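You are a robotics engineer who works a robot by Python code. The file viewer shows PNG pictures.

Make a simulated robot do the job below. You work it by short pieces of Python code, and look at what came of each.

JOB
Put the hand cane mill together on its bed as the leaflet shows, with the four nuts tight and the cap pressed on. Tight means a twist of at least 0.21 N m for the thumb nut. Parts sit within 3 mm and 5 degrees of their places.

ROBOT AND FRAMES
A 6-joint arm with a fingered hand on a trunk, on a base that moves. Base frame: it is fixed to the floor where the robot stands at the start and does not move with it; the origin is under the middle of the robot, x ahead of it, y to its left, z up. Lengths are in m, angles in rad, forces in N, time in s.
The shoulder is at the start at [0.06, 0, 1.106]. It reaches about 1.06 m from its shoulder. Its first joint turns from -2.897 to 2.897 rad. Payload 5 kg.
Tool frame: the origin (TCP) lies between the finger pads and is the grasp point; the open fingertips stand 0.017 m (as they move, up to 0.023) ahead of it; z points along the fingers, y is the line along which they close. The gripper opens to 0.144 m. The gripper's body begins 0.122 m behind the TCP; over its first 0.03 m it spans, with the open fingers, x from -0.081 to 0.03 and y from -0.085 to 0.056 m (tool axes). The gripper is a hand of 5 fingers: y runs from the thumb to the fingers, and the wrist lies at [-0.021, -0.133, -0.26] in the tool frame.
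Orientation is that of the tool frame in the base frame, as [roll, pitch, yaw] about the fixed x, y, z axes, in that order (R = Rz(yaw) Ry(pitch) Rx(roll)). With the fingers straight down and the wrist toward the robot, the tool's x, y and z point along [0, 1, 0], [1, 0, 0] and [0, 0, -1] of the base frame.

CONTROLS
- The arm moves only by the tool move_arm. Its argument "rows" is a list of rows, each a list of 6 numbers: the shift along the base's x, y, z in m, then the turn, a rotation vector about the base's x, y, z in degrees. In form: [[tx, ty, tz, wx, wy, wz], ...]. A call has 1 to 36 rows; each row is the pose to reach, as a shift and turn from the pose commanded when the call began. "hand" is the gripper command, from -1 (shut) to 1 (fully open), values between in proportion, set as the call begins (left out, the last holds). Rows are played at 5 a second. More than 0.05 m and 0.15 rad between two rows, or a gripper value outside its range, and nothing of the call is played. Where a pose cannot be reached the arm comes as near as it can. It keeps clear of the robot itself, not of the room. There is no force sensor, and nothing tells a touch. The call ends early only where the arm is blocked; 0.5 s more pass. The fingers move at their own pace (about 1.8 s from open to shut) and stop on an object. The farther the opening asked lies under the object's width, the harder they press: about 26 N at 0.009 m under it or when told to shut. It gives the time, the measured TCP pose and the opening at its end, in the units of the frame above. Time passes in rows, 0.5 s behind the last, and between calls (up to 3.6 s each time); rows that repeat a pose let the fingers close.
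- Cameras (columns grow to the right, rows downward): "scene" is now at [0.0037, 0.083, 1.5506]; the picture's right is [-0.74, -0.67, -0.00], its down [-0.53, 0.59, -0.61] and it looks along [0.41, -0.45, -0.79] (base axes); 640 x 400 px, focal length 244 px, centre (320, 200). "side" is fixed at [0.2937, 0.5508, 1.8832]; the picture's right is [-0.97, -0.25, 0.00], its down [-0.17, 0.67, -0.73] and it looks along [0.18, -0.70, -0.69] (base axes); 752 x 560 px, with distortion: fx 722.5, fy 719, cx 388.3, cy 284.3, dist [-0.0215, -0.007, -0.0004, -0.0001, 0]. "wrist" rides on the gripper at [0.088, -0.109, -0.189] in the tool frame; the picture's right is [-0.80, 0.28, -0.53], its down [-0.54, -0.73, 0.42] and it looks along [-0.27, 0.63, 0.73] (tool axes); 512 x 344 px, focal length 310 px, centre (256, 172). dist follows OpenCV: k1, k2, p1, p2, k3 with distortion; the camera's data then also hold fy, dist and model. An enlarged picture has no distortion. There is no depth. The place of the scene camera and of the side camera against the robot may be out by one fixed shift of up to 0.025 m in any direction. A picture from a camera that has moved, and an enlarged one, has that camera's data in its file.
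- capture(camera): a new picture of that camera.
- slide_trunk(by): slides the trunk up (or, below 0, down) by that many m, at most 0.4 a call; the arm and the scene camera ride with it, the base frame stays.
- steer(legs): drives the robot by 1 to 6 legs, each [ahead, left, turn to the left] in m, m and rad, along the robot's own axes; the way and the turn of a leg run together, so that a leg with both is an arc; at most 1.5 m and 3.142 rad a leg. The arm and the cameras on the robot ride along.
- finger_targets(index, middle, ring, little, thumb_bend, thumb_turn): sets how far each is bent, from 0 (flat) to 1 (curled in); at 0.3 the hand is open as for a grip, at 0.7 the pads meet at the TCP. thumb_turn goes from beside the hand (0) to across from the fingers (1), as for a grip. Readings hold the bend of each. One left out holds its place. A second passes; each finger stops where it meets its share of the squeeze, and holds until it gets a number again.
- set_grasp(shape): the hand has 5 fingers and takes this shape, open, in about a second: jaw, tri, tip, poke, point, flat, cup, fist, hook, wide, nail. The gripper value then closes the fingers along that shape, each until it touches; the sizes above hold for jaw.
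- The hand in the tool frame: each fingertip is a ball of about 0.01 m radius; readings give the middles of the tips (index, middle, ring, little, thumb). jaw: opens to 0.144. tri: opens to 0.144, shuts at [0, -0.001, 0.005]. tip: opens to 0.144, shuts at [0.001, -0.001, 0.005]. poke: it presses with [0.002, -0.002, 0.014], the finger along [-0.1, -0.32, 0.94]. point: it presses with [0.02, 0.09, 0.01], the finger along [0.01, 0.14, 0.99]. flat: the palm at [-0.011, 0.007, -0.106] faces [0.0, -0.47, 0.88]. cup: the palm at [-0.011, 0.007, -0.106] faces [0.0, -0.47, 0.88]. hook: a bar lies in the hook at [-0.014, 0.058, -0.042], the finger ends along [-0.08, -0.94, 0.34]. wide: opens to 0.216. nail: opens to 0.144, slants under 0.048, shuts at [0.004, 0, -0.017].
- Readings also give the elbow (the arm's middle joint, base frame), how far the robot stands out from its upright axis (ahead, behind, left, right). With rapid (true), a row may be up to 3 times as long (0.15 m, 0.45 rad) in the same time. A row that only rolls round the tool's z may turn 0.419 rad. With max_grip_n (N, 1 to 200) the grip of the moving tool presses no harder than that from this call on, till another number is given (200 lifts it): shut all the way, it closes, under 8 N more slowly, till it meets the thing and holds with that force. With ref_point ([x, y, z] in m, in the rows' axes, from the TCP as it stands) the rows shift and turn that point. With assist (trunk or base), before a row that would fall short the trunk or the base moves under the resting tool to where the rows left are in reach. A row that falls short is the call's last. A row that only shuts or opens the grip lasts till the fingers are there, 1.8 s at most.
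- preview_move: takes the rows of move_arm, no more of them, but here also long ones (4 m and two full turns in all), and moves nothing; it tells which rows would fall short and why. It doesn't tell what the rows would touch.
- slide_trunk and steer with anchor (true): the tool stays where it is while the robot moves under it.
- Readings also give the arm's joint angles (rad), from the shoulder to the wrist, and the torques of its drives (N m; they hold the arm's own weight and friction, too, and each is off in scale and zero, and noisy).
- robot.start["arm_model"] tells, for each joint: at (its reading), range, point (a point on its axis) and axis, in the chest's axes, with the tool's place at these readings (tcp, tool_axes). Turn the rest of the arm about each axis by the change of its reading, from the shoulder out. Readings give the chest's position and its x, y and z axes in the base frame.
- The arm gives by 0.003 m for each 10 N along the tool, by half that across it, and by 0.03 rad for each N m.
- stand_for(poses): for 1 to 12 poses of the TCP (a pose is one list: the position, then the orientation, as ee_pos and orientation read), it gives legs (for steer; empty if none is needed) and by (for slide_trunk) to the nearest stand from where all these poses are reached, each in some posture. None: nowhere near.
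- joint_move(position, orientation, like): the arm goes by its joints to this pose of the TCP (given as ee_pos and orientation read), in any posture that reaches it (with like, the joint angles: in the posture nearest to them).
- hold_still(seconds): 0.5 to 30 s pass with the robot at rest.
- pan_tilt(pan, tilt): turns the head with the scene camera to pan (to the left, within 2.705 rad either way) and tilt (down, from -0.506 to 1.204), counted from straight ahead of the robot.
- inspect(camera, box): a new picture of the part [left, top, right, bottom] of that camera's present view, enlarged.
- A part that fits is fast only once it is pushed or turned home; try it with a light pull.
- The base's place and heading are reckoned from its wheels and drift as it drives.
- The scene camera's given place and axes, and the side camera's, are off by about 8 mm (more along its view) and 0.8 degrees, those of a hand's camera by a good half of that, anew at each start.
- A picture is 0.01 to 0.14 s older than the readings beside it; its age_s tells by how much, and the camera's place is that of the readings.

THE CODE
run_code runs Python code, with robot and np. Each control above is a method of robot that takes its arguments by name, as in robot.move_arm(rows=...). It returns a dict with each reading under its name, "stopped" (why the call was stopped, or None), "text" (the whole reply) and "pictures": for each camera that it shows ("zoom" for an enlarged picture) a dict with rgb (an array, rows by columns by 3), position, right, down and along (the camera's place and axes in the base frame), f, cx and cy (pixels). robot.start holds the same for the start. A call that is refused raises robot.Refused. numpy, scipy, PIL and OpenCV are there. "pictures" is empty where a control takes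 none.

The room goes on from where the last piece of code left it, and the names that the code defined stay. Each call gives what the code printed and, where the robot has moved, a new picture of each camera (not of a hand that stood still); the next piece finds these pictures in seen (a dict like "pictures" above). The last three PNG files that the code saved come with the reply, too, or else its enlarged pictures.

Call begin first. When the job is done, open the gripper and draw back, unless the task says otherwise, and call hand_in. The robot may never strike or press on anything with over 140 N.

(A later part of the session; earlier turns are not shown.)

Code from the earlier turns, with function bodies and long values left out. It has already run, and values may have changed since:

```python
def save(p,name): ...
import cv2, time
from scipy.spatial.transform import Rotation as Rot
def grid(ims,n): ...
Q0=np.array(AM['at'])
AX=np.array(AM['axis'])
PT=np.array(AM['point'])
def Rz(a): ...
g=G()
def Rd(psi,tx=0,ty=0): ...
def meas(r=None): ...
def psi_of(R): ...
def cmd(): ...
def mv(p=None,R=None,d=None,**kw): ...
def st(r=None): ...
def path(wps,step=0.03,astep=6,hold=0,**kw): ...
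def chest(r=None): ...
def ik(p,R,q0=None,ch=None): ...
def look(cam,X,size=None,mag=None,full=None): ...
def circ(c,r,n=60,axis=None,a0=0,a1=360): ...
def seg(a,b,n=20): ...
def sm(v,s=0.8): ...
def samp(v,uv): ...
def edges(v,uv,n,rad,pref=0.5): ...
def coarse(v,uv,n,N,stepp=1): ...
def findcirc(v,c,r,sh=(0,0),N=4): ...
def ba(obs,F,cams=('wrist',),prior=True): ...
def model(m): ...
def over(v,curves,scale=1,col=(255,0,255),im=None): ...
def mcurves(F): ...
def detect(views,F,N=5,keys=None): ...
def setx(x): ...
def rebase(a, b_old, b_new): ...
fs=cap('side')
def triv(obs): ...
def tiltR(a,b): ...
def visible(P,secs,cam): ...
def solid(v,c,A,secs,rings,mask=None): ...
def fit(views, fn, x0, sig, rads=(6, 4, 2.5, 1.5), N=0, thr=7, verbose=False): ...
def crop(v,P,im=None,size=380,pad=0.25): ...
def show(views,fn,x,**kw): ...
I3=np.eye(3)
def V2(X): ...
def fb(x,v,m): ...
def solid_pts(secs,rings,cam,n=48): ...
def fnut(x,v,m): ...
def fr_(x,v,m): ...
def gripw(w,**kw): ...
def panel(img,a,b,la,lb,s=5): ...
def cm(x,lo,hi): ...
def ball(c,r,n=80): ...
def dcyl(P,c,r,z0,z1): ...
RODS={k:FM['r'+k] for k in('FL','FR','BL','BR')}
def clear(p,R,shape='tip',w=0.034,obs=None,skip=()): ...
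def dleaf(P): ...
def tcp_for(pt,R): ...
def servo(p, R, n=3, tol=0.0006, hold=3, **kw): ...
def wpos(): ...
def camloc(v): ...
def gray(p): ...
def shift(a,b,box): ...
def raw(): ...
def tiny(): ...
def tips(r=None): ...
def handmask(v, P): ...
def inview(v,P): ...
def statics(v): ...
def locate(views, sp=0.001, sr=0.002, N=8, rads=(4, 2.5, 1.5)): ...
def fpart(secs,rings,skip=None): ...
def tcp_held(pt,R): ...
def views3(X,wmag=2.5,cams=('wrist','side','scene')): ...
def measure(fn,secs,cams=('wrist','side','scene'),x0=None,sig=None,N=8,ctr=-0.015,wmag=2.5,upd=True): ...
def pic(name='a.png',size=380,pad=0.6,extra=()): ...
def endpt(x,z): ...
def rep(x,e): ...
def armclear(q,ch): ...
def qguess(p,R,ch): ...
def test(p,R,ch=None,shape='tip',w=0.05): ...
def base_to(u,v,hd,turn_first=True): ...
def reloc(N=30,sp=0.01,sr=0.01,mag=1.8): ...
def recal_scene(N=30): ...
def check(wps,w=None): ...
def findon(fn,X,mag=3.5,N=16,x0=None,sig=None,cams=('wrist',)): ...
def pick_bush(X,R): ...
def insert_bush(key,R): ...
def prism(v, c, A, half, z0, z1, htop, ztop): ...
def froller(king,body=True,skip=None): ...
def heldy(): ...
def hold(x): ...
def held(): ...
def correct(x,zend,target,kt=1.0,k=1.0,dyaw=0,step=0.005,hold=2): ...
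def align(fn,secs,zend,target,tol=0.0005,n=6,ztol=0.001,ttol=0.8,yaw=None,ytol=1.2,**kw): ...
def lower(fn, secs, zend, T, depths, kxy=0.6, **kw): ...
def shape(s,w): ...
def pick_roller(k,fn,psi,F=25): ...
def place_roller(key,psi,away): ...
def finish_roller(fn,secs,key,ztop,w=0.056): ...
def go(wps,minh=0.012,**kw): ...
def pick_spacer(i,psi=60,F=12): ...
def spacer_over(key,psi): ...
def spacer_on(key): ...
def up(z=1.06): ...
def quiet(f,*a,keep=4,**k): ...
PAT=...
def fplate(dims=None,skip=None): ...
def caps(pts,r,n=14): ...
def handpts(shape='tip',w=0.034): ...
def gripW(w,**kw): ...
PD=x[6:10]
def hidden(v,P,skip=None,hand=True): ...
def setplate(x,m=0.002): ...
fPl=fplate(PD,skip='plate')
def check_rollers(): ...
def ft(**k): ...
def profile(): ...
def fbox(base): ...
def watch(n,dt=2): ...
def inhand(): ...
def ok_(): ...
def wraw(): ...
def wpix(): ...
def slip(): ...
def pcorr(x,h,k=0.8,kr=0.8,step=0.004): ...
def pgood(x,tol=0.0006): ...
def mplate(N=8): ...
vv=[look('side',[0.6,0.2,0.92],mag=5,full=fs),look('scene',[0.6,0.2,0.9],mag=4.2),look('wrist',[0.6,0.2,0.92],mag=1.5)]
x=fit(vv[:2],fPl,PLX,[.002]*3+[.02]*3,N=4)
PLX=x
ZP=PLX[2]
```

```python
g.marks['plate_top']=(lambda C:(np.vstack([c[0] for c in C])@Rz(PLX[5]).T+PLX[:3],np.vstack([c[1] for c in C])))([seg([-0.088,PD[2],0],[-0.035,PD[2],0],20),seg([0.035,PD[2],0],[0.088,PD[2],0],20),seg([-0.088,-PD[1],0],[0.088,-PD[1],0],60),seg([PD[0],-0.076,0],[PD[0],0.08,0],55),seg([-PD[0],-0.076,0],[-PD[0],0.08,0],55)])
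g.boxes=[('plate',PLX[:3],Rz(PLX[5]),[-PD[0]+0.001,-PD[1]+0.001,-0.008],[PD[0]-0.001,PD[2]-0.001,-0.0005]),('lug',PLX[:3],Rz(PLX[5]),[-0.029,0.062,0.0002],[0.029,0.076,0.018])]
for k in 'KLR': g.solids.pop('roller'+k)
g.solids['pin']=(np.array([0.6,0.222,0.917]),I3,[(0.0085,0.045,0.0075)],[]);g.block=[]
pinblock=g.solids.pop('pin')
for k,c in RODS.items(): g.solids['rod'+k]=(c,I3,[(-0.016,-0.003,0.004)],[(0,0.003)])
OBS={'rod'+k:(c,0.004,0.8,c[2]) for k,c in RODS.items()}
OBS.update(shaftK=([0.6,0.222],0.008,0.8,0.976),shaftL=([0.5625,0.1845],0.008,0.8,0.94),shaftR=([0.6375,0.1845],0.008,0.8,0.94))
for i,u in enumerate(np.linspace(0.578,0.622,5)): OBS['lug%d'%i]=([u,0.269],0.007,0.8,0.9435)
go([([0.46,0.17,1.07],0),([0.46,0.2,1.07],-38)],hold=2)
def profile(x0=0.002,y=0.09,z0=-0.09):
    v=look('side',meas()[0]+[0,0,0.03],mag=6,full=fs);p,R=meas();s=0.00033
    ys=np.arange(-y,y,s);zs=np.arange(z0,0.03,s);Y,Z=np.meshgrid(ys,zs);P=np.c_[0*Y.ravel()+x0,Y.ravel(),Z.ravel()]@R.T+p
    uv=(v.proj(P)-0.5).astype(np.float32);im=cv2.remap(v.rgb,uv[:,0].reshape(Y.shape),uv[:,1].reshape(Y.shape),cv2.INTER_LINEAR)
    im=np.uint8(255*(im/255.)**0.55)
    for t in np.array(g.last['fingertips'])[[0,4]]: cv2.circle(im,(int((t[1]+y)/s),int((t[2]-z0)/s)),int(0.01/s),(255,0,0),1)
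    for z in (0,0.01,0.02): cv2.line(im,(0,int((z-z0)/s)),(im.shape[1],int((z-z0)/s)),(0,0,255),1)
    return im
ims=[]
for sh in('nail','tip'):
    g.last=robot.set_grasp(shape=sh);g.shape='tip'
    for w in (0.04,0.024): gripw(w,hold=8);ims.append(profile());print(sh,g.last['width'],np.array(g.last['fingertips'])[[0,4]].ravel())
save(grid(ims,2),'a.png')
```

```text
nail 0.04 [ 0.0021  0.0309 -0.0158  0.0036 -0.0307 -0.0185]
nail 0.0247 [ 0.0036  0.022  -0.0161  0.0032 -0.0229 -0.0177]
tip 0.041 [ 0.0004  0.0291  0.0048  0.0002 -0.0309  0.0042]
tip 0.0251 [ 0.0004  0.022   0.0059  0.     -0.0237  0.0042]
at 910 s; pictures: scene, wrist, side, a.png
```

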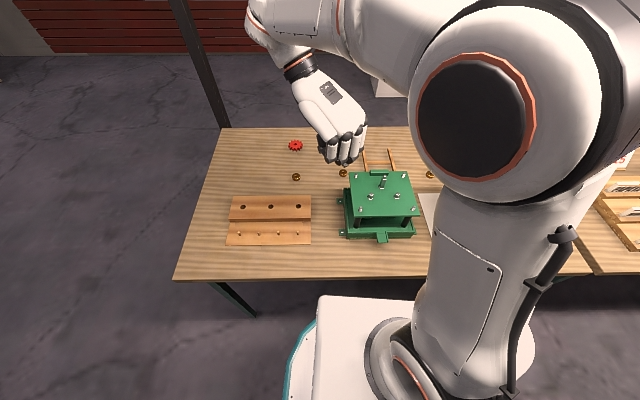

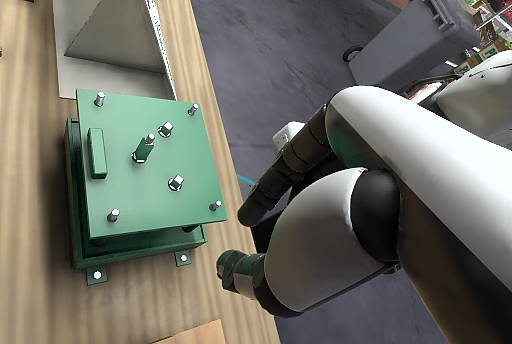

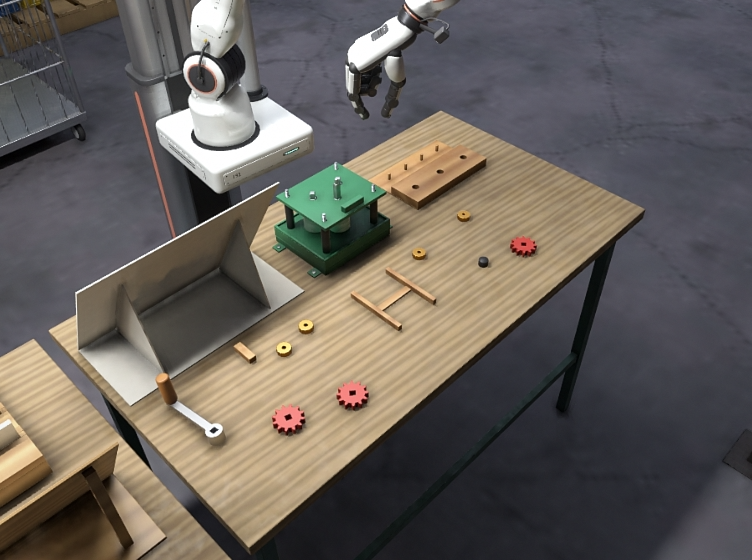

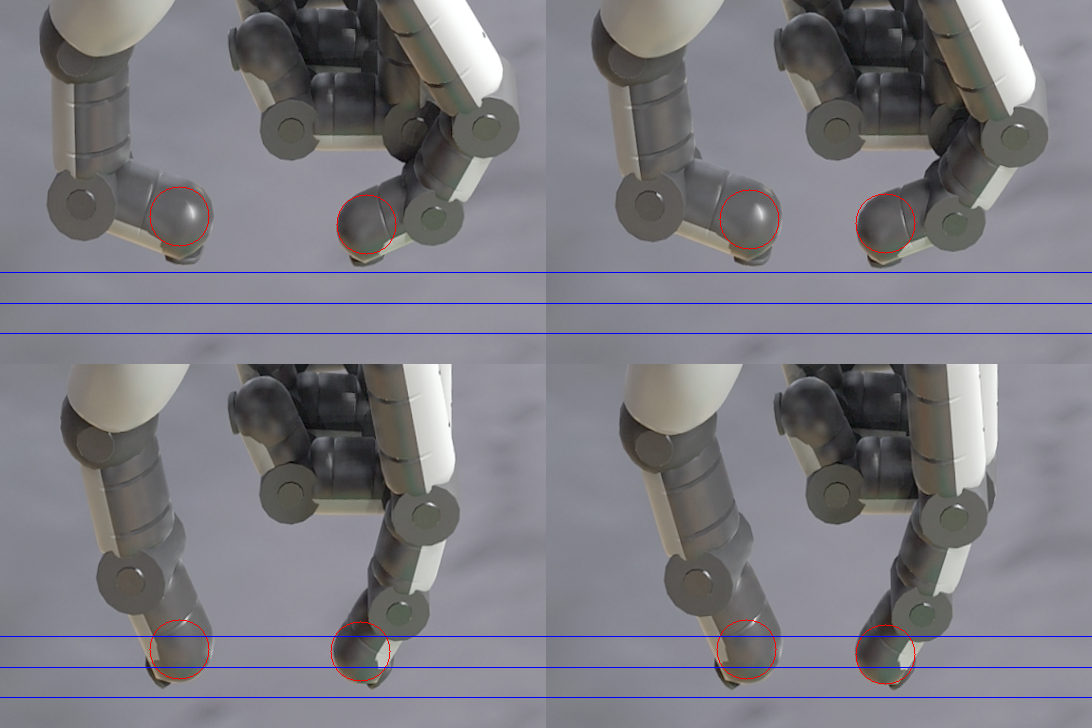

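```python
def yawrange(key,ch,z=0.942):
    c=RODS[key];out=[];q=None
    for a in range(120,-81,-10):
        p=np.array([c[0],c[1],z]);R=Rd(a);q,e=ik(p,R,qguess(p,R,ch) if q is None else q,ch);h=clear(p,R,'tri',0.036,skip=('rod'+key,))
        out.append('%d:%s%.0f/%.1f'%(a,'X' if e>0.001 else '',1e3*min(h[0],armclear(q,ch)),q[5]))
    print(key,' '.join(out))
print(chest()[0])
for k in RODS: yawrange(k,chest())
chA=(np.array([0.76,-0.27,1.16]),Rz(np.radians(85)))
for k in RODS: yawrange(k,chA)
```

```text
[ 0.5808 -0.2664  1.0736]
FL 120:X26/0.7 110:X20/0.6 100:X14/0.5 90:X9/0.5 80:X6/0.6 70:X5/0.8 60:X5/0.9 50:X7/1.0 40:5/1.1 30:2/1.3 20:2/1.4 10:6/1.5 0:13/1.6 -10:18/1.6 -20:24/1.7 -30:29/1.8 -40:35/1.8 -50:35/1.9 -60:31/1.9 -70:26/1.9 -80:22/2.0
FR 120:6/0.9 110:3/0.8 100:X2/0.7 90:X4/0.6 80:X10/0.5 70:X16/0.5 60:X21/0.6 50:X27/0.7 40:X32/0.8 30:X37/0.9 20:33/1.1 10:28/1.2 0:24/1.3 -10:19/1.4 -20:14/1.5 -30:8/1.6 -40:5/1.7 -50:5/1.8 -60:6/1.8 -70:8/1.9 -80:11/1.9
BL 120:27/0.6 110:29/0.4 100:29/0.3 90:25/0.3 80:22/0.4 70:18/0.5 60:12/0.7 50:6/0.9 40:2/1.0 30:-0/1.2 20:0/1.3 10:2/1.4 0:1/1.5 -10:-2/1.7 -20:-2/1.8 -30:2/1.9 -40:8/2.0 -50:12/2.0 -60:15/2.1 -70:23/2.1 -80:25/2.2
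BR 120:8/0.8 110:13/0.7 100:19/0.5 90:18/0.4 80:16/0.3 70:13/0.3 60:11/0.4 50:14/0.6 40:16/0.7 30:15/0.9 20:9/1.1 10:3/1.2 0:0/1.3 -10:0/1.5 -20:1/1.6 -30:3/1.7 -40:9/1.8 -50:15/1.9 -60:21/2.0 -70:18/2.1 -80:18/2.1
FL 120:X26/-0.0 110:X20/-0.2 100:14/-0.4 90:9/-0.5 80:6/-0.7 70:5/-0.8 60:5/-0.9 50:7/-1.1 40:5/-1.2 30:2/-1.3 20:X2/-1.3 10:X6/-1.3 0:X13/-1.3 -10:X18/-1.2 -20:X24/-1.2 -30:X29/-1.1 -40:X35/-1.0 -50:X35/-0.9 -60:X31/-0.9 -70:X26/-0.8 -80:X22/-0.7
FR 120:X6/0.4 110:X3/0.2 100:X2/0.2 90:X4/0.3 80:X10/0.5 70:X16/0.6 60:X21/0.8 50:X27/0.9 40:32/1.0 30:37/1.1 20:33/1.2 10:28/1.3 0:24/1.4 -10:19/1.4 -20:14/1.5 -30:8/1.6 -40:5/1.6 -50:5/1.7 -60:6/1.7 -70:8/1.7 -80:11/1.7
BL 120:27/0.1 110:29/-0.1 100:29/-0.2 90:25/-0.4 80:22/-0.6 70:18/-0.7 60:12/-0.9 50:6/-1.0 40:2/-1.1 30:-0/-1.3 20:X0/-1.4 10:X2/-1.4 0:X1/-1.4 -10:X-2/-1.3 -20:X-2/-1.3 -30:X2/-1.2 -40:X8/-1.2 -50:X12/-1.1 -60:X15/-1.0 -70:X23/-0.9 -80:X25/-0.8
BR 120:8/0.3 110:13/0.2 100:19/0.0 90:18/-0.1 80:16/-0.3 70:13/-0.5 60:11/-0.6 50:14/-0.8 40:16/-0.9 30:15/-1.0 20:9/-1.2 10:3/-1.3 0:X0/-1.4 -10:X0/-1.3 -20:X1/-1.3 -30:X3/-1.3 -40:X9/-1.2 -50:X15/-1.2 -60:X21/-1.1 -70:X18/-1.0 -80:X18/-0.9
at 910 s; pictures: none, as the robot has not moved
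```

```python
shape('tri',0.044)
go([([0.5,0.26,1.10],30)])
base_to(0.55,-0.38,85)
g.last=robot.pan_tilt(pan=0.0,tilt=0.85)
def relocate():
    go([([0.55,0.15,1.12],Rd(30))],hold=3)
    vs=reloc();vs2=reloc(N=5,sp=0.002,sr=0.003);v=recal_scene()
relocate()
NUT=[(-0.0112,0,0.0151)];fN=fpart(NUT,[(0,0.0041)]);ZN=0.8112
NP={}
for k,(u,v) in dict(A=(464,214),B=(420,251.5),C=(307,324),D=(284,347)).items():
    X=fs.onz(u,v,ZN);x=findon(fN,X,cams=('side',),N=14);NP[k]=x[:3];print(k,x[:3],g.q)
def pick_nut(k,psi,F=12,dz=0.0):
    X=NP[k].copy();R=Rd(psi)
    servo(tcp_for(X+[0,0,0.03],R),R,n=1,step=0.02)
    x=findon(fN,X);print('found',x[:3]-X,g.q)
    if g.q[0]>0.45: X=x[:3]
    print(servo(tcp_for(X+[0,0,0.002+dz],R),R,step=0.006,tol=0.0005,n=4));print(np.round((tips()-X)[[0,1,4]].ravel()*1e3,1))
    mv(hand=-1,max_grip_n=F,hold=8);st();print(np.round((tips()-X)[[0,1,4]].ravel()*1e3,1));hold([*X,0,0])
    mv(d=[0,0,0.015],step=0.004,hold=1)
    x=findon(fN,held()[:3],x0=held(),sig=[.002,.002,.001,.04,.04],N=8);print('held',x,g.q);hold(x)
go([([0.52,0.36,1.05],75),(NP['B']+[0,0,0.08],80)])
pick_nut('B',80);pic()
```

```text
steer None
base [ 0.5544 -0.3786 -0.0001] 85.22216875838761
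reloc (0.83, 680, array([-2.1, -2.6, -0.9, -0.3, -0.7,  1.3]))
moved frame by [-2.  -2.7 -0.8] 0.07215408871028905
reloc (0.84, 1377, array([-0.3,  0.6,  0.5, -2.2, -0.7, -0.1]))
moved frame by [-0.1  0.   0.4] -0.004818902666578156
scene (0.88, 752, array([ 0.5, -0.4,  1.1,  1.3, -1.4, -2.8]))
A [0.3366 0.3675 0.8112] [0.79]
B [0.51   0.3838 0.8112] [0.76]
C [0.8321 0.3717 0.8112] [0.8]
D [0.9009 0.3867 0.8112] [0.59]
found [-0.0004 -0.0001  0.    ] [0.48]
[ 0.0001 -0.0001  0.0003]
[ -7.2  34.    0.8  17.3  30.8   1.   -5.4 -32.    1.8]
t935 p [0.5095 0.3846 0.8175] psi 80.3 err mm [-0.5  0.4 -1. ] deg [-0.16 -0.03  0.27] w 0.0212 q [-0.17  0.66  0.    1.66 -0.74  0.28  0.79] chest z 1.0741
[ -8.   22.3   1.3  14.6  15.8   1.1  -4.2 -21.3   1.9]
held [ 0.5111  0.3857  0.8241 -0.0581  0.0109] [0.59]
at 936 s; pictures: scene, wrist, side, a.png
```

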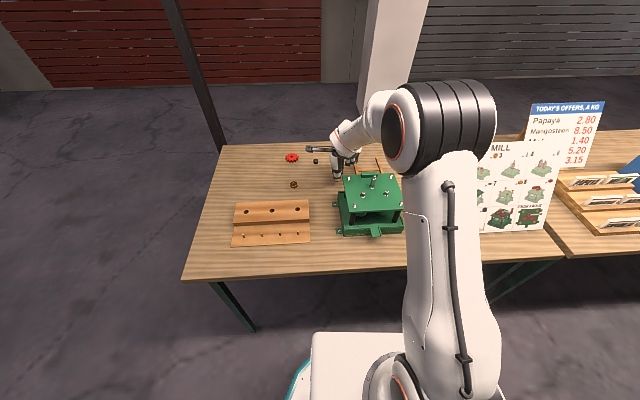

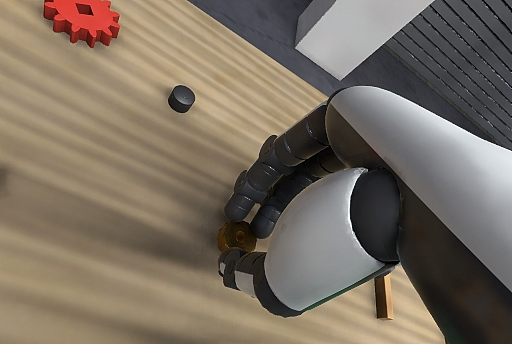

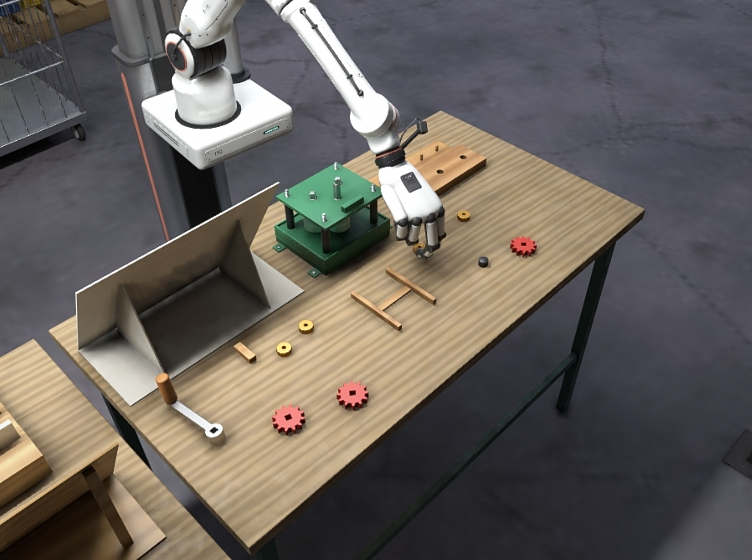

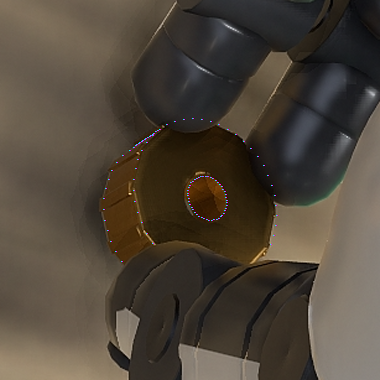

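```python
def fpoly(dims=None,skip=None):
    def fn(x,v,m):
        Rv,h,rb=dims if dims is not None else x[6:9];A=tiltR(x[3],x[4])@Rz(x[5]);cam=A.T@(v.C-x[:3]);a=np.radians(np.arange(13)*30);V=Rv*np.c_[np.cos(a),np.sin(a)]
        t=np.array([0.2,0.4,0.6,0.8]);E=(V[:-1,None]+(V[1:]-V[:-1])[:,None]*t[None,:,None]).reshape(-1,2);D=np.repeat((V[1:]-V[:-1])/np.linalg.norm(V[1]-V[0]),4,0);D=np.c_[D,0*D[:,0]]
        mid=(V[1:]+V[:-1])/2;fv=((cam[:2]-mid)*mid).sum(1)>0;sil=fv!=np.roll(fv,1)
        zz=-h*np.array([0.25,0.45,0.65,0.85]);Pv=np.array([[*V[i]*1.02,z] for i in range(12) for z in zz]);c=circ([0,0,0],rb,36)
        P=np.vstack([np.c_[E,0*E[:,0]],np.c_[E,0*E[:,0]-h],Pv,c[0]])@A.T+x[:3];T=np.vstack([D,D,np.tile([0,0,1.],(48,1)),c[1]])@A.T
        if m is None: m=np.r_[np.ones(48,bool),np.repeat(fv,4),np.repeat(sil,4),np.ones(36,bool)]&inview(v,P)&~hidden(v,P,skip)
        return P[m],T[m],m
    return fn
def bestyaw(views,fn,x0,sig,period,n=6,**k):
    best=None
    for a in np.arange(n)*period/n:
        y=np.array(x0,float);y[5]=x0[5]+np.radians(a);y=fit(views,fn,y,sig,**k);s=np.mean(g.q)
        if best is None or s>best[0]: best=(s,y,g.q)
    g.q=best[2];return best[1]
a0=look('wrist',held()[:3],mag=4);g.last=robot.hold_still(seconds=4);a1=look('wrist',held()[:3],mag=4);print(shift(a0.rgb,a1.rgb,(220,140,290,210)))
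vv=[look('side',NP['A'],mag=6,full=fs),look('scene',NP['A'],mag=6)];fn=fpoly()
x=bestyaw(vv[:1],fn,[*NP['A'],0,0,0,0.0154,0.0112,0.0041],[.001,.001,0,0,0,.1,.001,.001,.001],30,rads=(3,2,1.5));print(x,np.degrees(x[5]),g.q);ims=show(vv[:1],fn,x)
ND=x[6:9];fNp=fpoly(ND)
x=bestyaw([a1],fNp,[*held(),0],[.002,.002,.001,.04,.04,.1],30,rads=(5,3,2,1.5));print(x,np.degrees(x[3:]),g.q);ims+=show([a1],fNp,x);hold(x)
save(grid(ims,2),'a.png')
```

```text
[-0.0039  0.0064]
[0.3365 0.3675 0.8112 0.     0.     0.5895 0.0151 0.0118 0.0042] 33.77451221567038 [1.0]
[ 0.511   0.3857  0.8243 -0.0498  0.0313  0.2171] [-2.8537  1.7919 12.4368] [0.69]
at 940 s; pictures: scene, wrist, side, a.png
```

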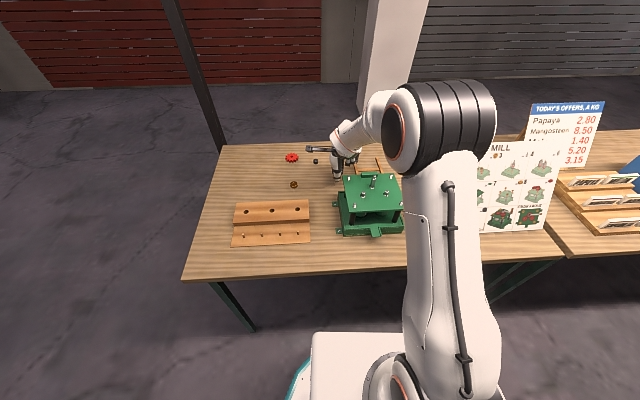

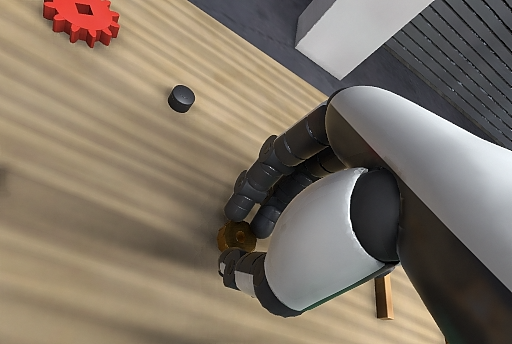

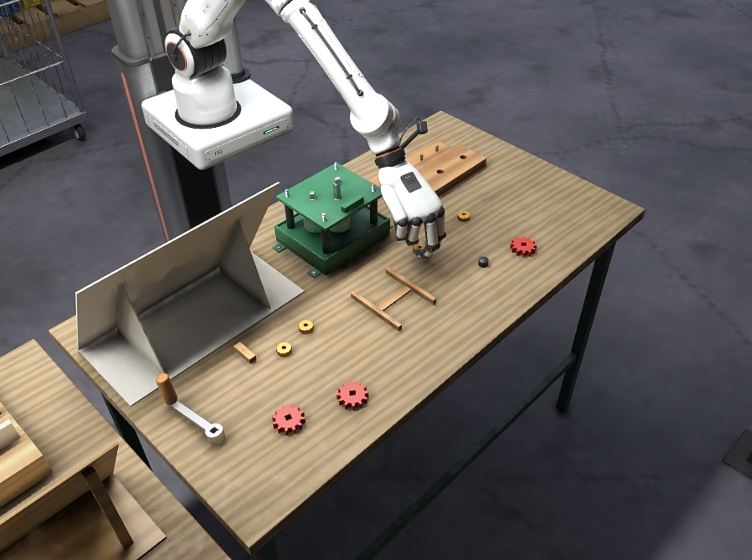

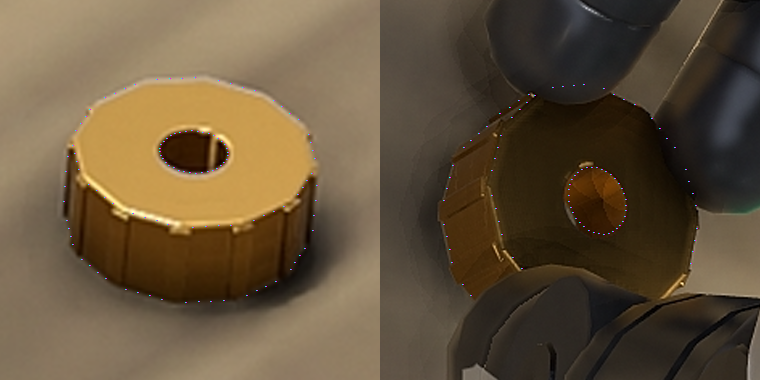

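```python
NUT=[(-0.0118,0,0.0151)]
kwn=dict(ctr=-0.008,wmag=3,N=10)
def nut_over(key,psi):
    T=RODS[key];R=Rd(psi);p=cmd()[0]
    go([([p[0],p[1],1.03],cmd()[1])],step=0.02)
    go([(tcp_held(T+[0,0,0.085],R),R)],step=0.02,astep=5)
    go([(tcp_held(T+[0,0,0.012+0.010],R)+g.off,R)],step=0.012,hold=3,minh=0.003)
    x=measure(fNp,NUT,**kwn);rep(x,endpt(x,-0.0118)-T);print(g.lqs)
nut_over('FR',5)
T=RODS['FR']
x,e=align(fNp,NUT,-0.0118,T+[0,0,0.0025],tol=0.0005,ttol=1.5,**kwn)
ok=lower(fNp,NUT,-0.0118,T,[0.002,0.005,0.008,0.011,0.014],**kwn);st();pic()
```

```text
err mm [-0.6  -1.21 14.82] tilt [ 0.1 -1.5] ['wr', 'si', 'sc'] [0.59, 0.79, 0.78] w 0.0205
[(0.9, 52), (0.96, 317)]
err mm [-0.6  -1.27 12.3 ] tilt [-0.  -1.5] ['wr', 'si', 'sc'] [0.56, 0.79, 0.77] w 0.0205
locate: nothing seen
err mm [-0.27  0.53 -0.93] tilt [-0.9  2.2] ['wr', 'sc'] [0.57, 0.6] w 0.0207
locate: nothing seen
err mm [-0.1   1.54 -0.58] tilt [-1.4  0.8] ['wr', 'sc'] [0.55, 0.71] w 0.0206
locate: nothing seen
err mm [ 1.21 -0.27  0.21] tilt [ 1.  -3.8] ['wr', 'si', 'sc'] [0.48, 0.69, 0.79] w 0.0202
locate: nothing seen
err mm [-0.94  0.86 -0.28] tilt [-0.3  2.9] ['wr', 'sc'] [0.52, 0.44] w 0.0191
err mm [1.07 0.47 1.11] tilt [ 1.5 -2.7] ['wr', 'si', 'sc'] [0.47, 0.75, 0.75] w 0.0191
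locate: nothing seen
err mm [ 0.29  0.72 -0.35] tilt [0.4 0.1] ['wr', 'si', 'sc'] [0.58, 0.81, 0.67] w 0.0191
locate: nothing seen
err mm [ 0.05 -1.65 -1.47] tilt [-1.7  0.8] ['wr', 'si', 'sc'] [0.44, 0.52, 0.51] w 0.0191
locate: nothing seen
err mm [ 0.61  0.21 -5.55] tilt [-0.1  0.9] ['si', 'sc'] [0.75, 0.6] w 0.0204
locate: nothing seen
err mm [ 0.31  0.24 -7.87] tilt [-0.9  0.4] ['wr', 'si', 'sc'] [0.48, 0.7, 0.56] w 0.0205
locate: nothing seen
err mm [ -1.19  -0.6  -12.22] tilt [0.8 0.4] ['wr', 'si'] [0.62, 0.53] w 0.0222
err mm [ -0.05  -0.16 -11.39] tilt [-0.  -0.2] ['wr', 'si', 'sc'] [0.64, 0.58, 0.61] w 0.0224
lags
t960 p [0.6729 0.1384 0.9495] psi 5.0 err mm [ 1.8 -1.2  1.1] deg [ 0.06 -0.21  0.07] w 0.0224 q [-0.12  0.1   0.    2.1  -1.1   1.23  1.61] chest z 1.0738
at 960 s; pictures: scene, wrist, side, a.png
```

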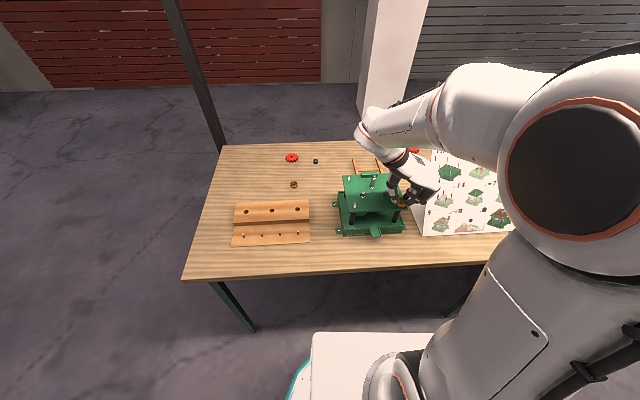

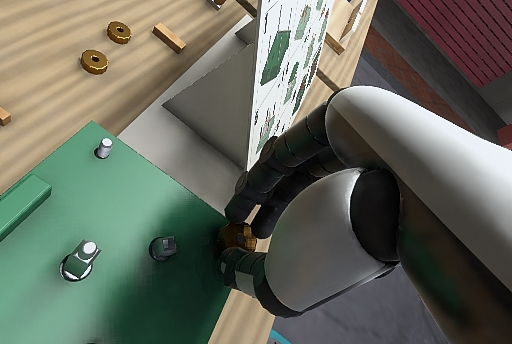

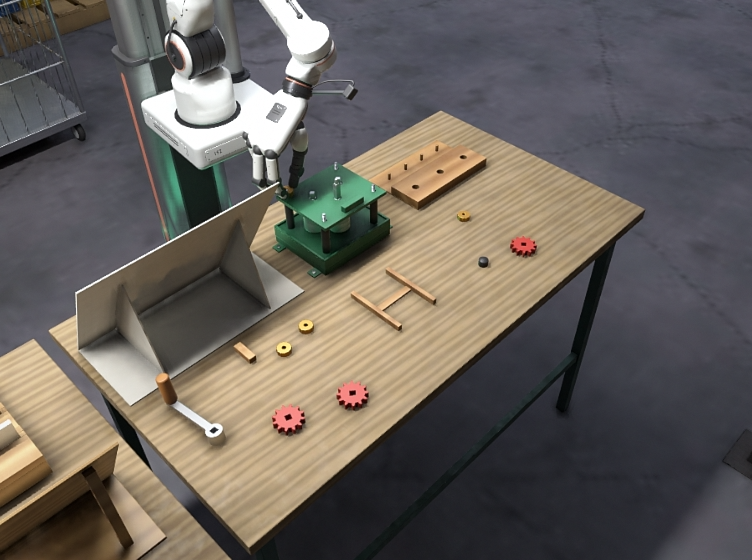

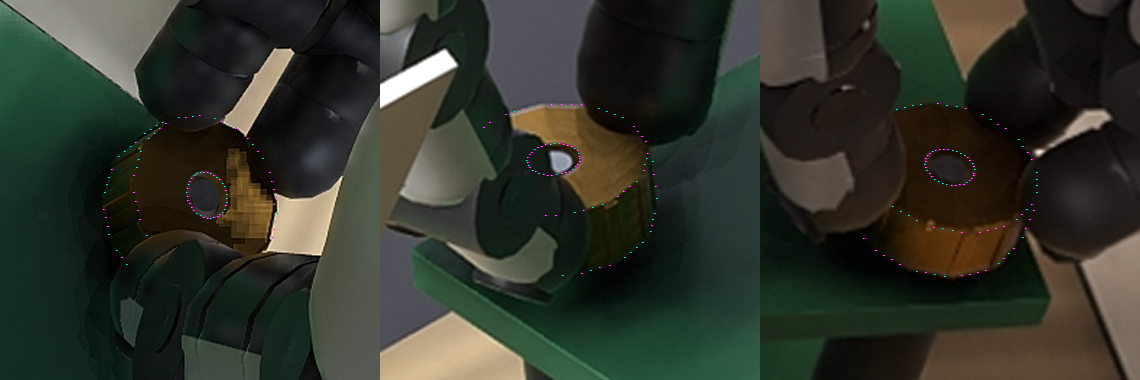

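```python
def mnut(key,x0=None,z=None,cams=('wrist','side','scene'),search=False):
    T=RODS[key];x0=np.array(g.nx if x0 is None else x0,float);x0[:2]=T[:2];x0[3:5]=0
    vv=views3(x0[:3],3.5,cams)
    g.block=[(x0[:3],I3,[(-0.013,0.001,0.017)])]
    for v in vv:
        if v.cam=='scene': locate([v],N=5)
    g.block=[]
    # the nut is on the stud's axis: each view gives its height; the wrist view is shifted to fit
    use=[v for v in vv if v.cam!='wrist' and len(fNp(x0,v,None)[0])>25];x=x0.copy();q=[]
    if use:
        x=fit(use,fNp,x0,[.0003,.0003,.002,0,0,0],rads=(5,3,2),N=0);q=g.q
    w=vv[0];y=bestyaw([w],fNp,x,[.002,.002,0,0,0,.08],30,n=4,N=8,rads=(4,2.5,1.5));w.C=w.C-(y[:3]-x[:3]);qw=g.q;x[5]=y[5]
    if use: x=fit([w]+use,fNp,x,[.0003,.0003,.002,0,0,.03],rads=(3,2,1.5));q=g.q
    g.nx=x;g.vv=vv;g.x=x;g.fn=fNp;ps=psi_of(meas()[1])
    print('%s gap %.2f mm, yaw %.1f, in hand %.1f'%(key,(x[2]-0.0118-ZP)*1e3,np.degrees(x[5])%30,(np.degrees(x[5])-ps)%30),'psi %.1f'%ps,[v.cam[:2] for v in use],q,'w',g.last['width']);return x
def turn(key,psi,dz=0,astep=8,hold=2):
    T=RODS[key];cp,cR=cmd();p0=psi_of(cR);n=max(1,int(abs(psi-p0)/astep+0.99));piv=np.array([T[0],T[1],0])+g.off*[1,1,0];wps=[]
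    for i in range(1,n+1):
        Q=Rz(np.radians((psi-p0)*i/n));wps.append((piv+Q@(cp-piv)+[0,0,dz*i/n],Q@cR))
    return path(wps,astep=astep+0.1,hold=hold)
g.nx=g.x.copy();mnut('FR');g.off[:2]=(cmd()[0]-meas()[0])[:2]
turn('FR',-10,dz=-0.0004);mnut('FR');turn('FR',-22,dz=-0.0003);mnut('FR');st();print(g.last['joint torques']);pic()
```

```text
FR gap 5.17 mm, yaw 27.3, in hand 22.3 psi 5.0 ['si', 'sc'] [0.52, 0.61, 0.51] w 0.0224
FR gap 5.09 mm, yaw 15.5, in hand 25.2 psi -9.6 ['si', 'sc'] [0.43, 0.8, 0.61] w 0.0229
FR gap 5.06 mm, yaw 2.1, in hand 23.9 psi -21.8 ['si', 'sc'] [0.56, 0.73, 0.59] w 0.0232
t962 p [0.6713 0.1406 0.9489] psi -21.8 err mm [1.  1.2 1.2] deg [-0.04 -0.21  0.16] w 0.0232 q [-0.12  0.26  0.    1.9  -1.07  1.58  1.78] chest z 1.0738
[0.17, -19.17, 1.14, -9.68, -0.76, 0.17, -0.04]
at 962 s; pictures: scene, wrist, side, a.png
```

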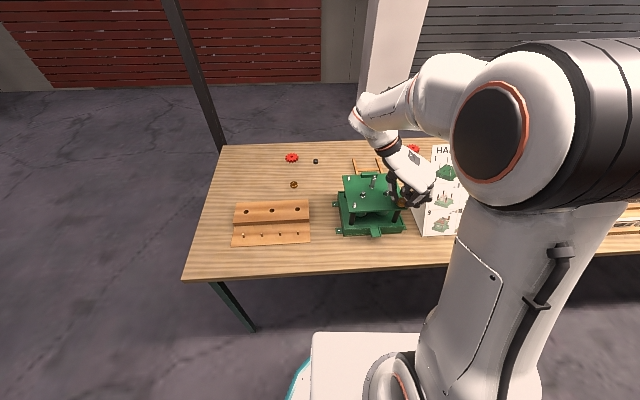

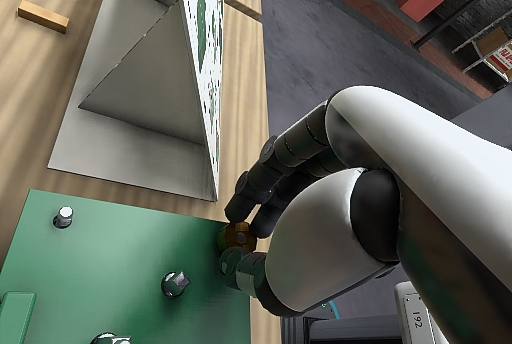

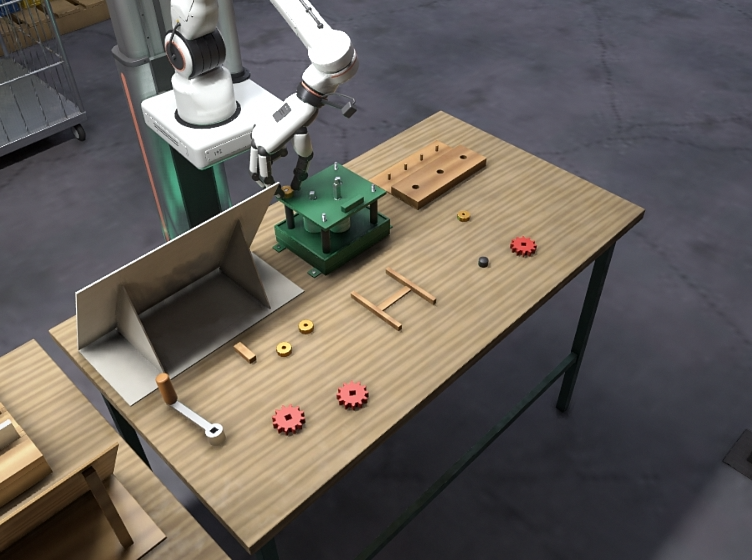

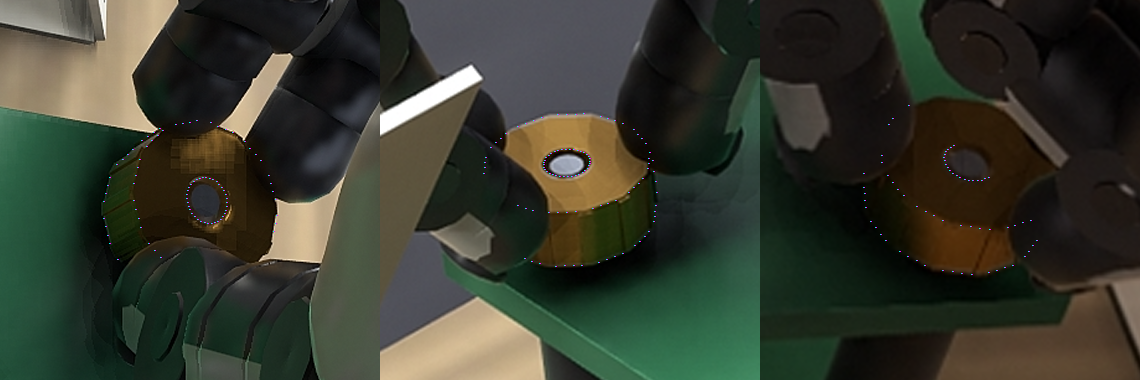

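```python
g.OFF={}
def gripz(): return max(ZP+0.0125+0.0045+0.0004,g.nx[2]-0.003+0.0045)
def regrip(key,psi,F,wopen=0.04):
    T=RODS[key]
    gripw(wopen,hold=4);mv(d=[0,0,0.003],hold=0)
    turn(key,psi,astep=8,hold=0)
    g.off=g.OFF.get((key,psi),g.off).copy()
    e=servo([T[0],T[1],gripz()],Rd(psi),n=2,tol=0.0009,hold=2,step=0.003);g.OFF[(key,psi)]=g.off.copy()
    mv(hand=-1,max_grip_n=F,hold=5);return e
def stroke(key,hi,lo,F=14,dz=-0.001):
    e=regrip(key,hi,F);w=g.last['width'];turn(key,lo,dz=dz)
    print('grip err',np.round(e*1e3,1),'w',w,'end',np.round((meas()[0]-[*RODS[key][:2],g.nx[2]])*1e3,1),'tq',g.last['joint torques'][4:],end=' | ');return mnut(key)
for i in range(4): stroke('FR',68,-22)
st();pic()
```

```text
grip err [-1.   1.6 -0.2] w 0.0204 end [-0.4 -2.   1.4] tq [-2.52, -0.35, 0.26] | FR gap 4.72 mm, yaw 4.5, in hand 26.1 psi -21.6 ['si', 'sc'] [0.62, 0.8, 0.83] w 0.0195
grip err [0.5 0.6 0. ] w 0.018 end [-2.1 -1.8  1.1] tq [-3.22, -1.12, 0.51] | FR gap 4.30 mm, yaw 26.5, in hand 18.5 psi -22.0 ['si', 'sc'] [0.53, 0.87, 0.89] w 0.0178
grip err [-0.5  0.9 -0.2] w 0.0186 end [-0.1 -4.7  0.5] tq [-3.1, -1.84, 0.51] | FR gap 4.06 mm, yaw 16.4, in hand 8.6 psi -22.2 ['si'] [0.52, 0.77] w 0.016
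grip err [-0.6  0.3  0.2] w 0.0182 end [-0.1 -3.9  1.9] tq [-3.1, -1.36, 0.54] | FR gap 3.70 mm, yaw 16.6, in hand 8.8 psi -22.2 ['si'] [0.6, 0.89] w 0.0168
t1011 p [0.6719 0.1361 0.9433] psi -22.2 err mm [-0.1 -3.2  1.3] deg [-0.09 -0.06 -0.24] w 0.0168 q [-0.12  0.27  0.    1.91 -1.07  1.57  1.79] chest z 1.0746
at 1011 s; pictures: scene, wrist, side, a.png
```

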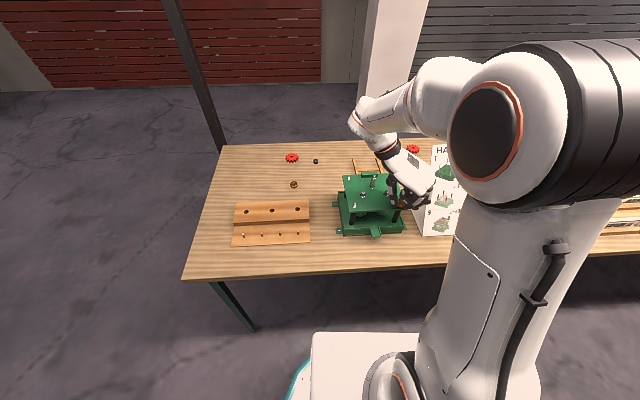

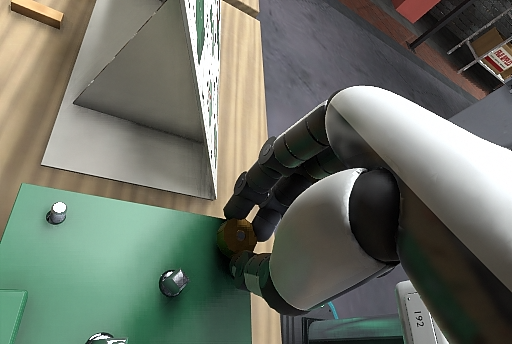

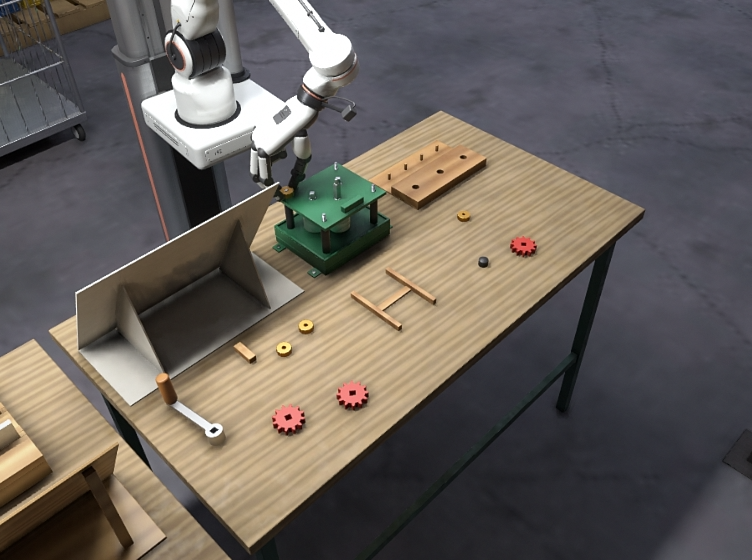

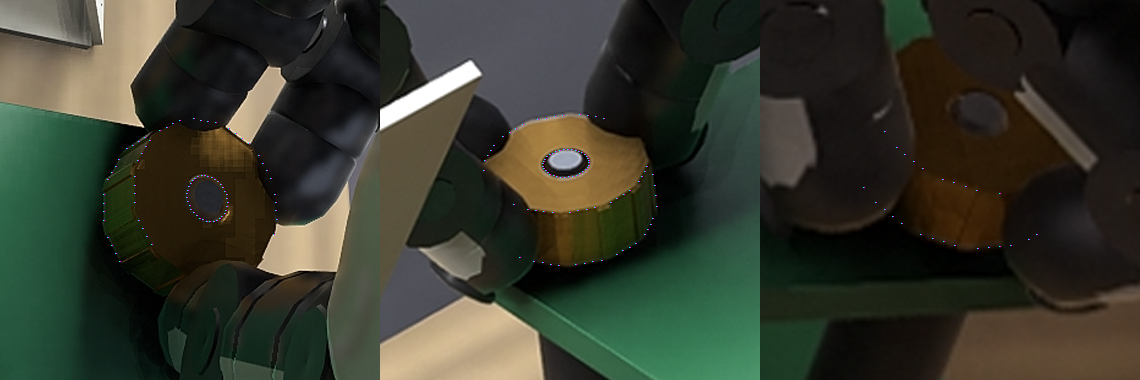

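```python
print(g.last['fingertips'][0],g.last['fingertips'][1],g.last['fingertips'][4],np.round((tips()[[0,1,4],2]-ZP)*1e3,1))
T=RODS['FR'];gripw(0.04,hold=4);st();print(g.last['joint torques'])
for rep_ in range(2):
    mv(d=[0,0,0.003]);turn('FR',68,hold=0);e=servo([T[0],T[1],gripz()+0.003],Rd(68),n=2,tol=0.0009,hold=2);print('off',g.off,g.last['joint torques'])
    for ps in (38,8,-22):
        turn('FR',ps);print(ps,np.round((meas()[0]-[T[0],T[1],gripz()+0.003])*1e3,1),g.last['joint torques'])
tiny()
```

```text
[0.0119, 0.0176, 0.0062] [-0.0128, 0.015, 0.0039] [-0.0084, -0.0199, 0.0035] [11.6 13.9 14.3]
t1014 p [0.6724 0.1394 0.9435] psi -22.0 err mm [0.4 0.1 1.5] deg [ 0.18  0.15 -0.01] w 0.0409 q [-0.12  0.27  0.    1.91 -1.06  1.56  1.79] chest z 1.0745
[0.88, -20.65, 0.89, -10.66, -1.82, 0.54, 0.01]
off [-0.0005 -0.0002  0.    ] [0.84, -15.58, 0.67, -14.44, -0.24, -2.14, 0.05]
38 [ 0.7 -0.3  0.1] [1.06, -16.23, 0.76, -13.69, -1.5, -0.78, 0.04]
8 [-1.2 -0.3 -1. ] [1.07, -19.62, 0.91, -12.48, -1.99, -0.22, -0.04]
-22 [-1.9 -1.6 -0.3] [0.84, -22.75, 1.56, -12.07, -1.87, 0.21, -0.01]
off [0.0006 0.0002 0.0003] [0.69, -14.87, 1.3, -14.34, -0.19, -2.11, 0.03]
38 [-1.1 -0.4  1.5] [0.38, -16.61, 1.03, -13.05, -1.5, -0.69, -0.05]
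8 [-0.1  0.9  0.5] [0.73, -18.31, 1.17, -12.77, -1.99, -0.1, 0.02]
-22 [ 0.2  1.5 -0.9] [0.89, -22.18, 0.7, -11.6, -1.9, 0.17, 0.02]
at 1034 s; pictures: scene, wrist, side, t.png
```

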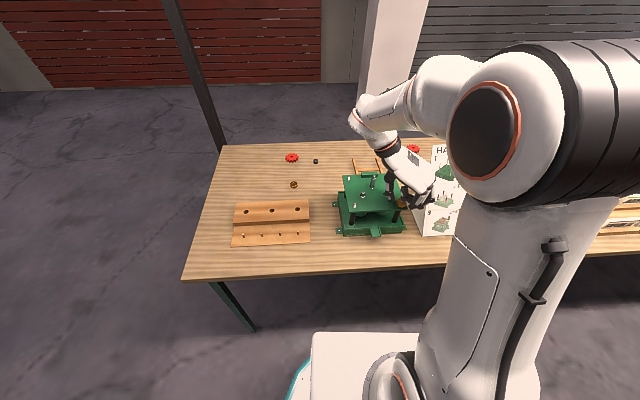

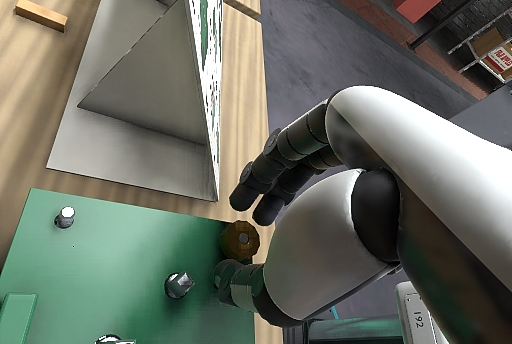

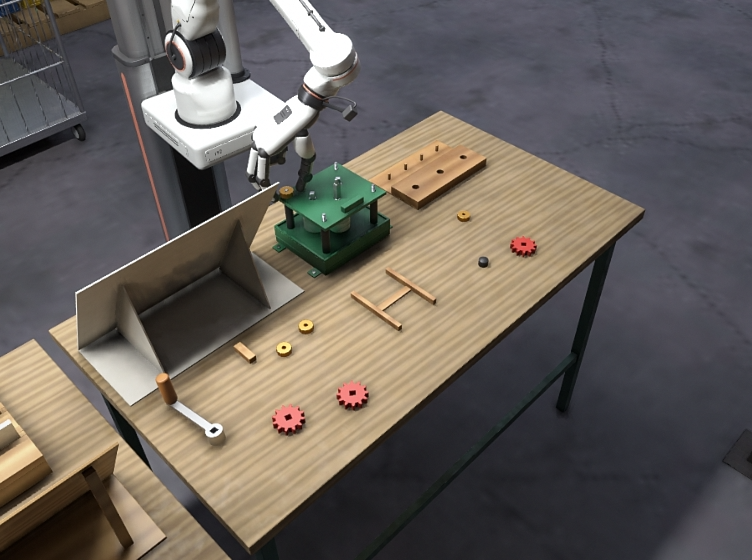

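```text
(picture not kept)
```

```python
def jac(xc):
    q=np.array(g.last['joint angles']);cp,cR=chest();R=np.eye(3);t=np.zeros(3);J=[]
    for i in range(7):
        if i==2: continue
        a=cR@R@AX[i];p=cR@(R@PT[i]+t)+cp;J.append(np.r_[np.cross(a,xc-p),a])
        Ri=Rot.from_rotvec(AX[i]/np.linalg.norm(AX[i])*(q[i]-Q0[i])).as_matrix();t=t+R@(PT[i]-Ri@PT[i]);R=R@Ri
    return np.array(J)
IDX=[0,1,3,4,5,6];SG=np.array([0.25,0.6,0.5,0.07,0.08,0.03])
def tq(n=3):
    T_=[g.last['joint torques']]
    for i in range(n-1): T_.append(robot.hold_still(seconds=0.5)['joint torques'])
    return np.mean(T_,0)[IDX]
def wrench(dt,xc):
    J=jac(xc)/SG[:,None];P_=np.diag(1/np.array([30,30,30,0.05,0.05,2.]));w=np.linalg.solve(J.T@J+P_@P_,J.T@(dt/SG));g.wsd=np.sqrt(np.diag(np.linalg.inv(J.T@J+P_@P_)));return w
print([robot.hold_still(seconds=0.5)['joint torques'] for i in range(3)])
g.TQ0={('FR',-22):tq()}
HB=0.0150
def gripz(): return max(ZP+HB+0.0045,g.nx[2]-0.001+0.0045)
def stroke(key,hi,lo,F=14,dz=-0.0003):
    e=regrip(key,hi,F);w=g.last['width'];turn(key,lo,dz=dz);T=RODS[key]
    s='w %.4f end %s thumb x %.1f h %s'%(w,np.round((meas()[0]-[*T[:2],0])[:2]*1e3,1),1e3*g.last['fingertips'][4][0],np.round((tips()[[0,1,4],2]-ZP)*1e3,1))
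    if (key,lo) in g.TQ0: s+=' F,Mz %s'%np.round(wrench(tq(2)-g.TQ0[(key,lo)],np.array([T[0],T[1],ZP+0.012]))[[0,1,2,5]],2)
    print(s,end=' | ');return mnut(key)
for i in range(4): stroke('FR',68,-22)
print(g.wsd);pic()
```

```text
[[0.77, -22.8, 1.29, -11.11, -1.98, 0.21, 0.08], [0.89, -22.69, 0.75, -11.8, -2.01, 0.22, 0.0], [0.92, -23.05, 1.04, -11.23, -1.96, 0.28, 0.04]]
w 0.0211 end [ 1.3 -2.8] thumb x -0.7 h [14.1 14.3 16.9] F,Mz [-2.36  4.35  1.32 -0.01] | FR gap 3.39 mm, yaw 26.0, in hand 18.2 psi -22.2 ['si', 'sc'] [0.53, 0.8, 0.69] w 0.0198
w 0.0208 end [0.4 1. ] thumb x -2.1 h [14.7 14.7 15.5] F,Mz [ 0.9   2.93 -0.55 -0.01] | FR gap 3.07 mm, yaw 0.5, in hand 22.5 psi -22.0 ['si', 'sc'] [0.61, 0.86, 0.65] w 0.018
w 0.0190 end [ 0.7 -1.3] thumb x 0.4 h [13.6 15.3 15.4] F,Mz [ 1.06  0.75  1.36 -0.04] | FR gap 2.77 mm, yaw 1.5, in hand 23.5 psi -22.0 ['si', 'sc'] [0.67, 0.79, 0.73] w 0.0187
w 0.0161 end [ 1.5 -1.2] thumb x -0.1 h [14.2 14.4 15.5] F,Mz [-3.87  3.76  0.92 -0.  ] | FR gap 2.47 mm, yaw 3.5, in hand 25.5 psi -22.1 ['si', 'sc'] [0.61, 0.77, 0.77] w 0.0163
[0.3807 0.3547 0.7965 0.0498 0.0484 0.0416]
at 1088 s; pictures: scene, wrist, side, a.png
```

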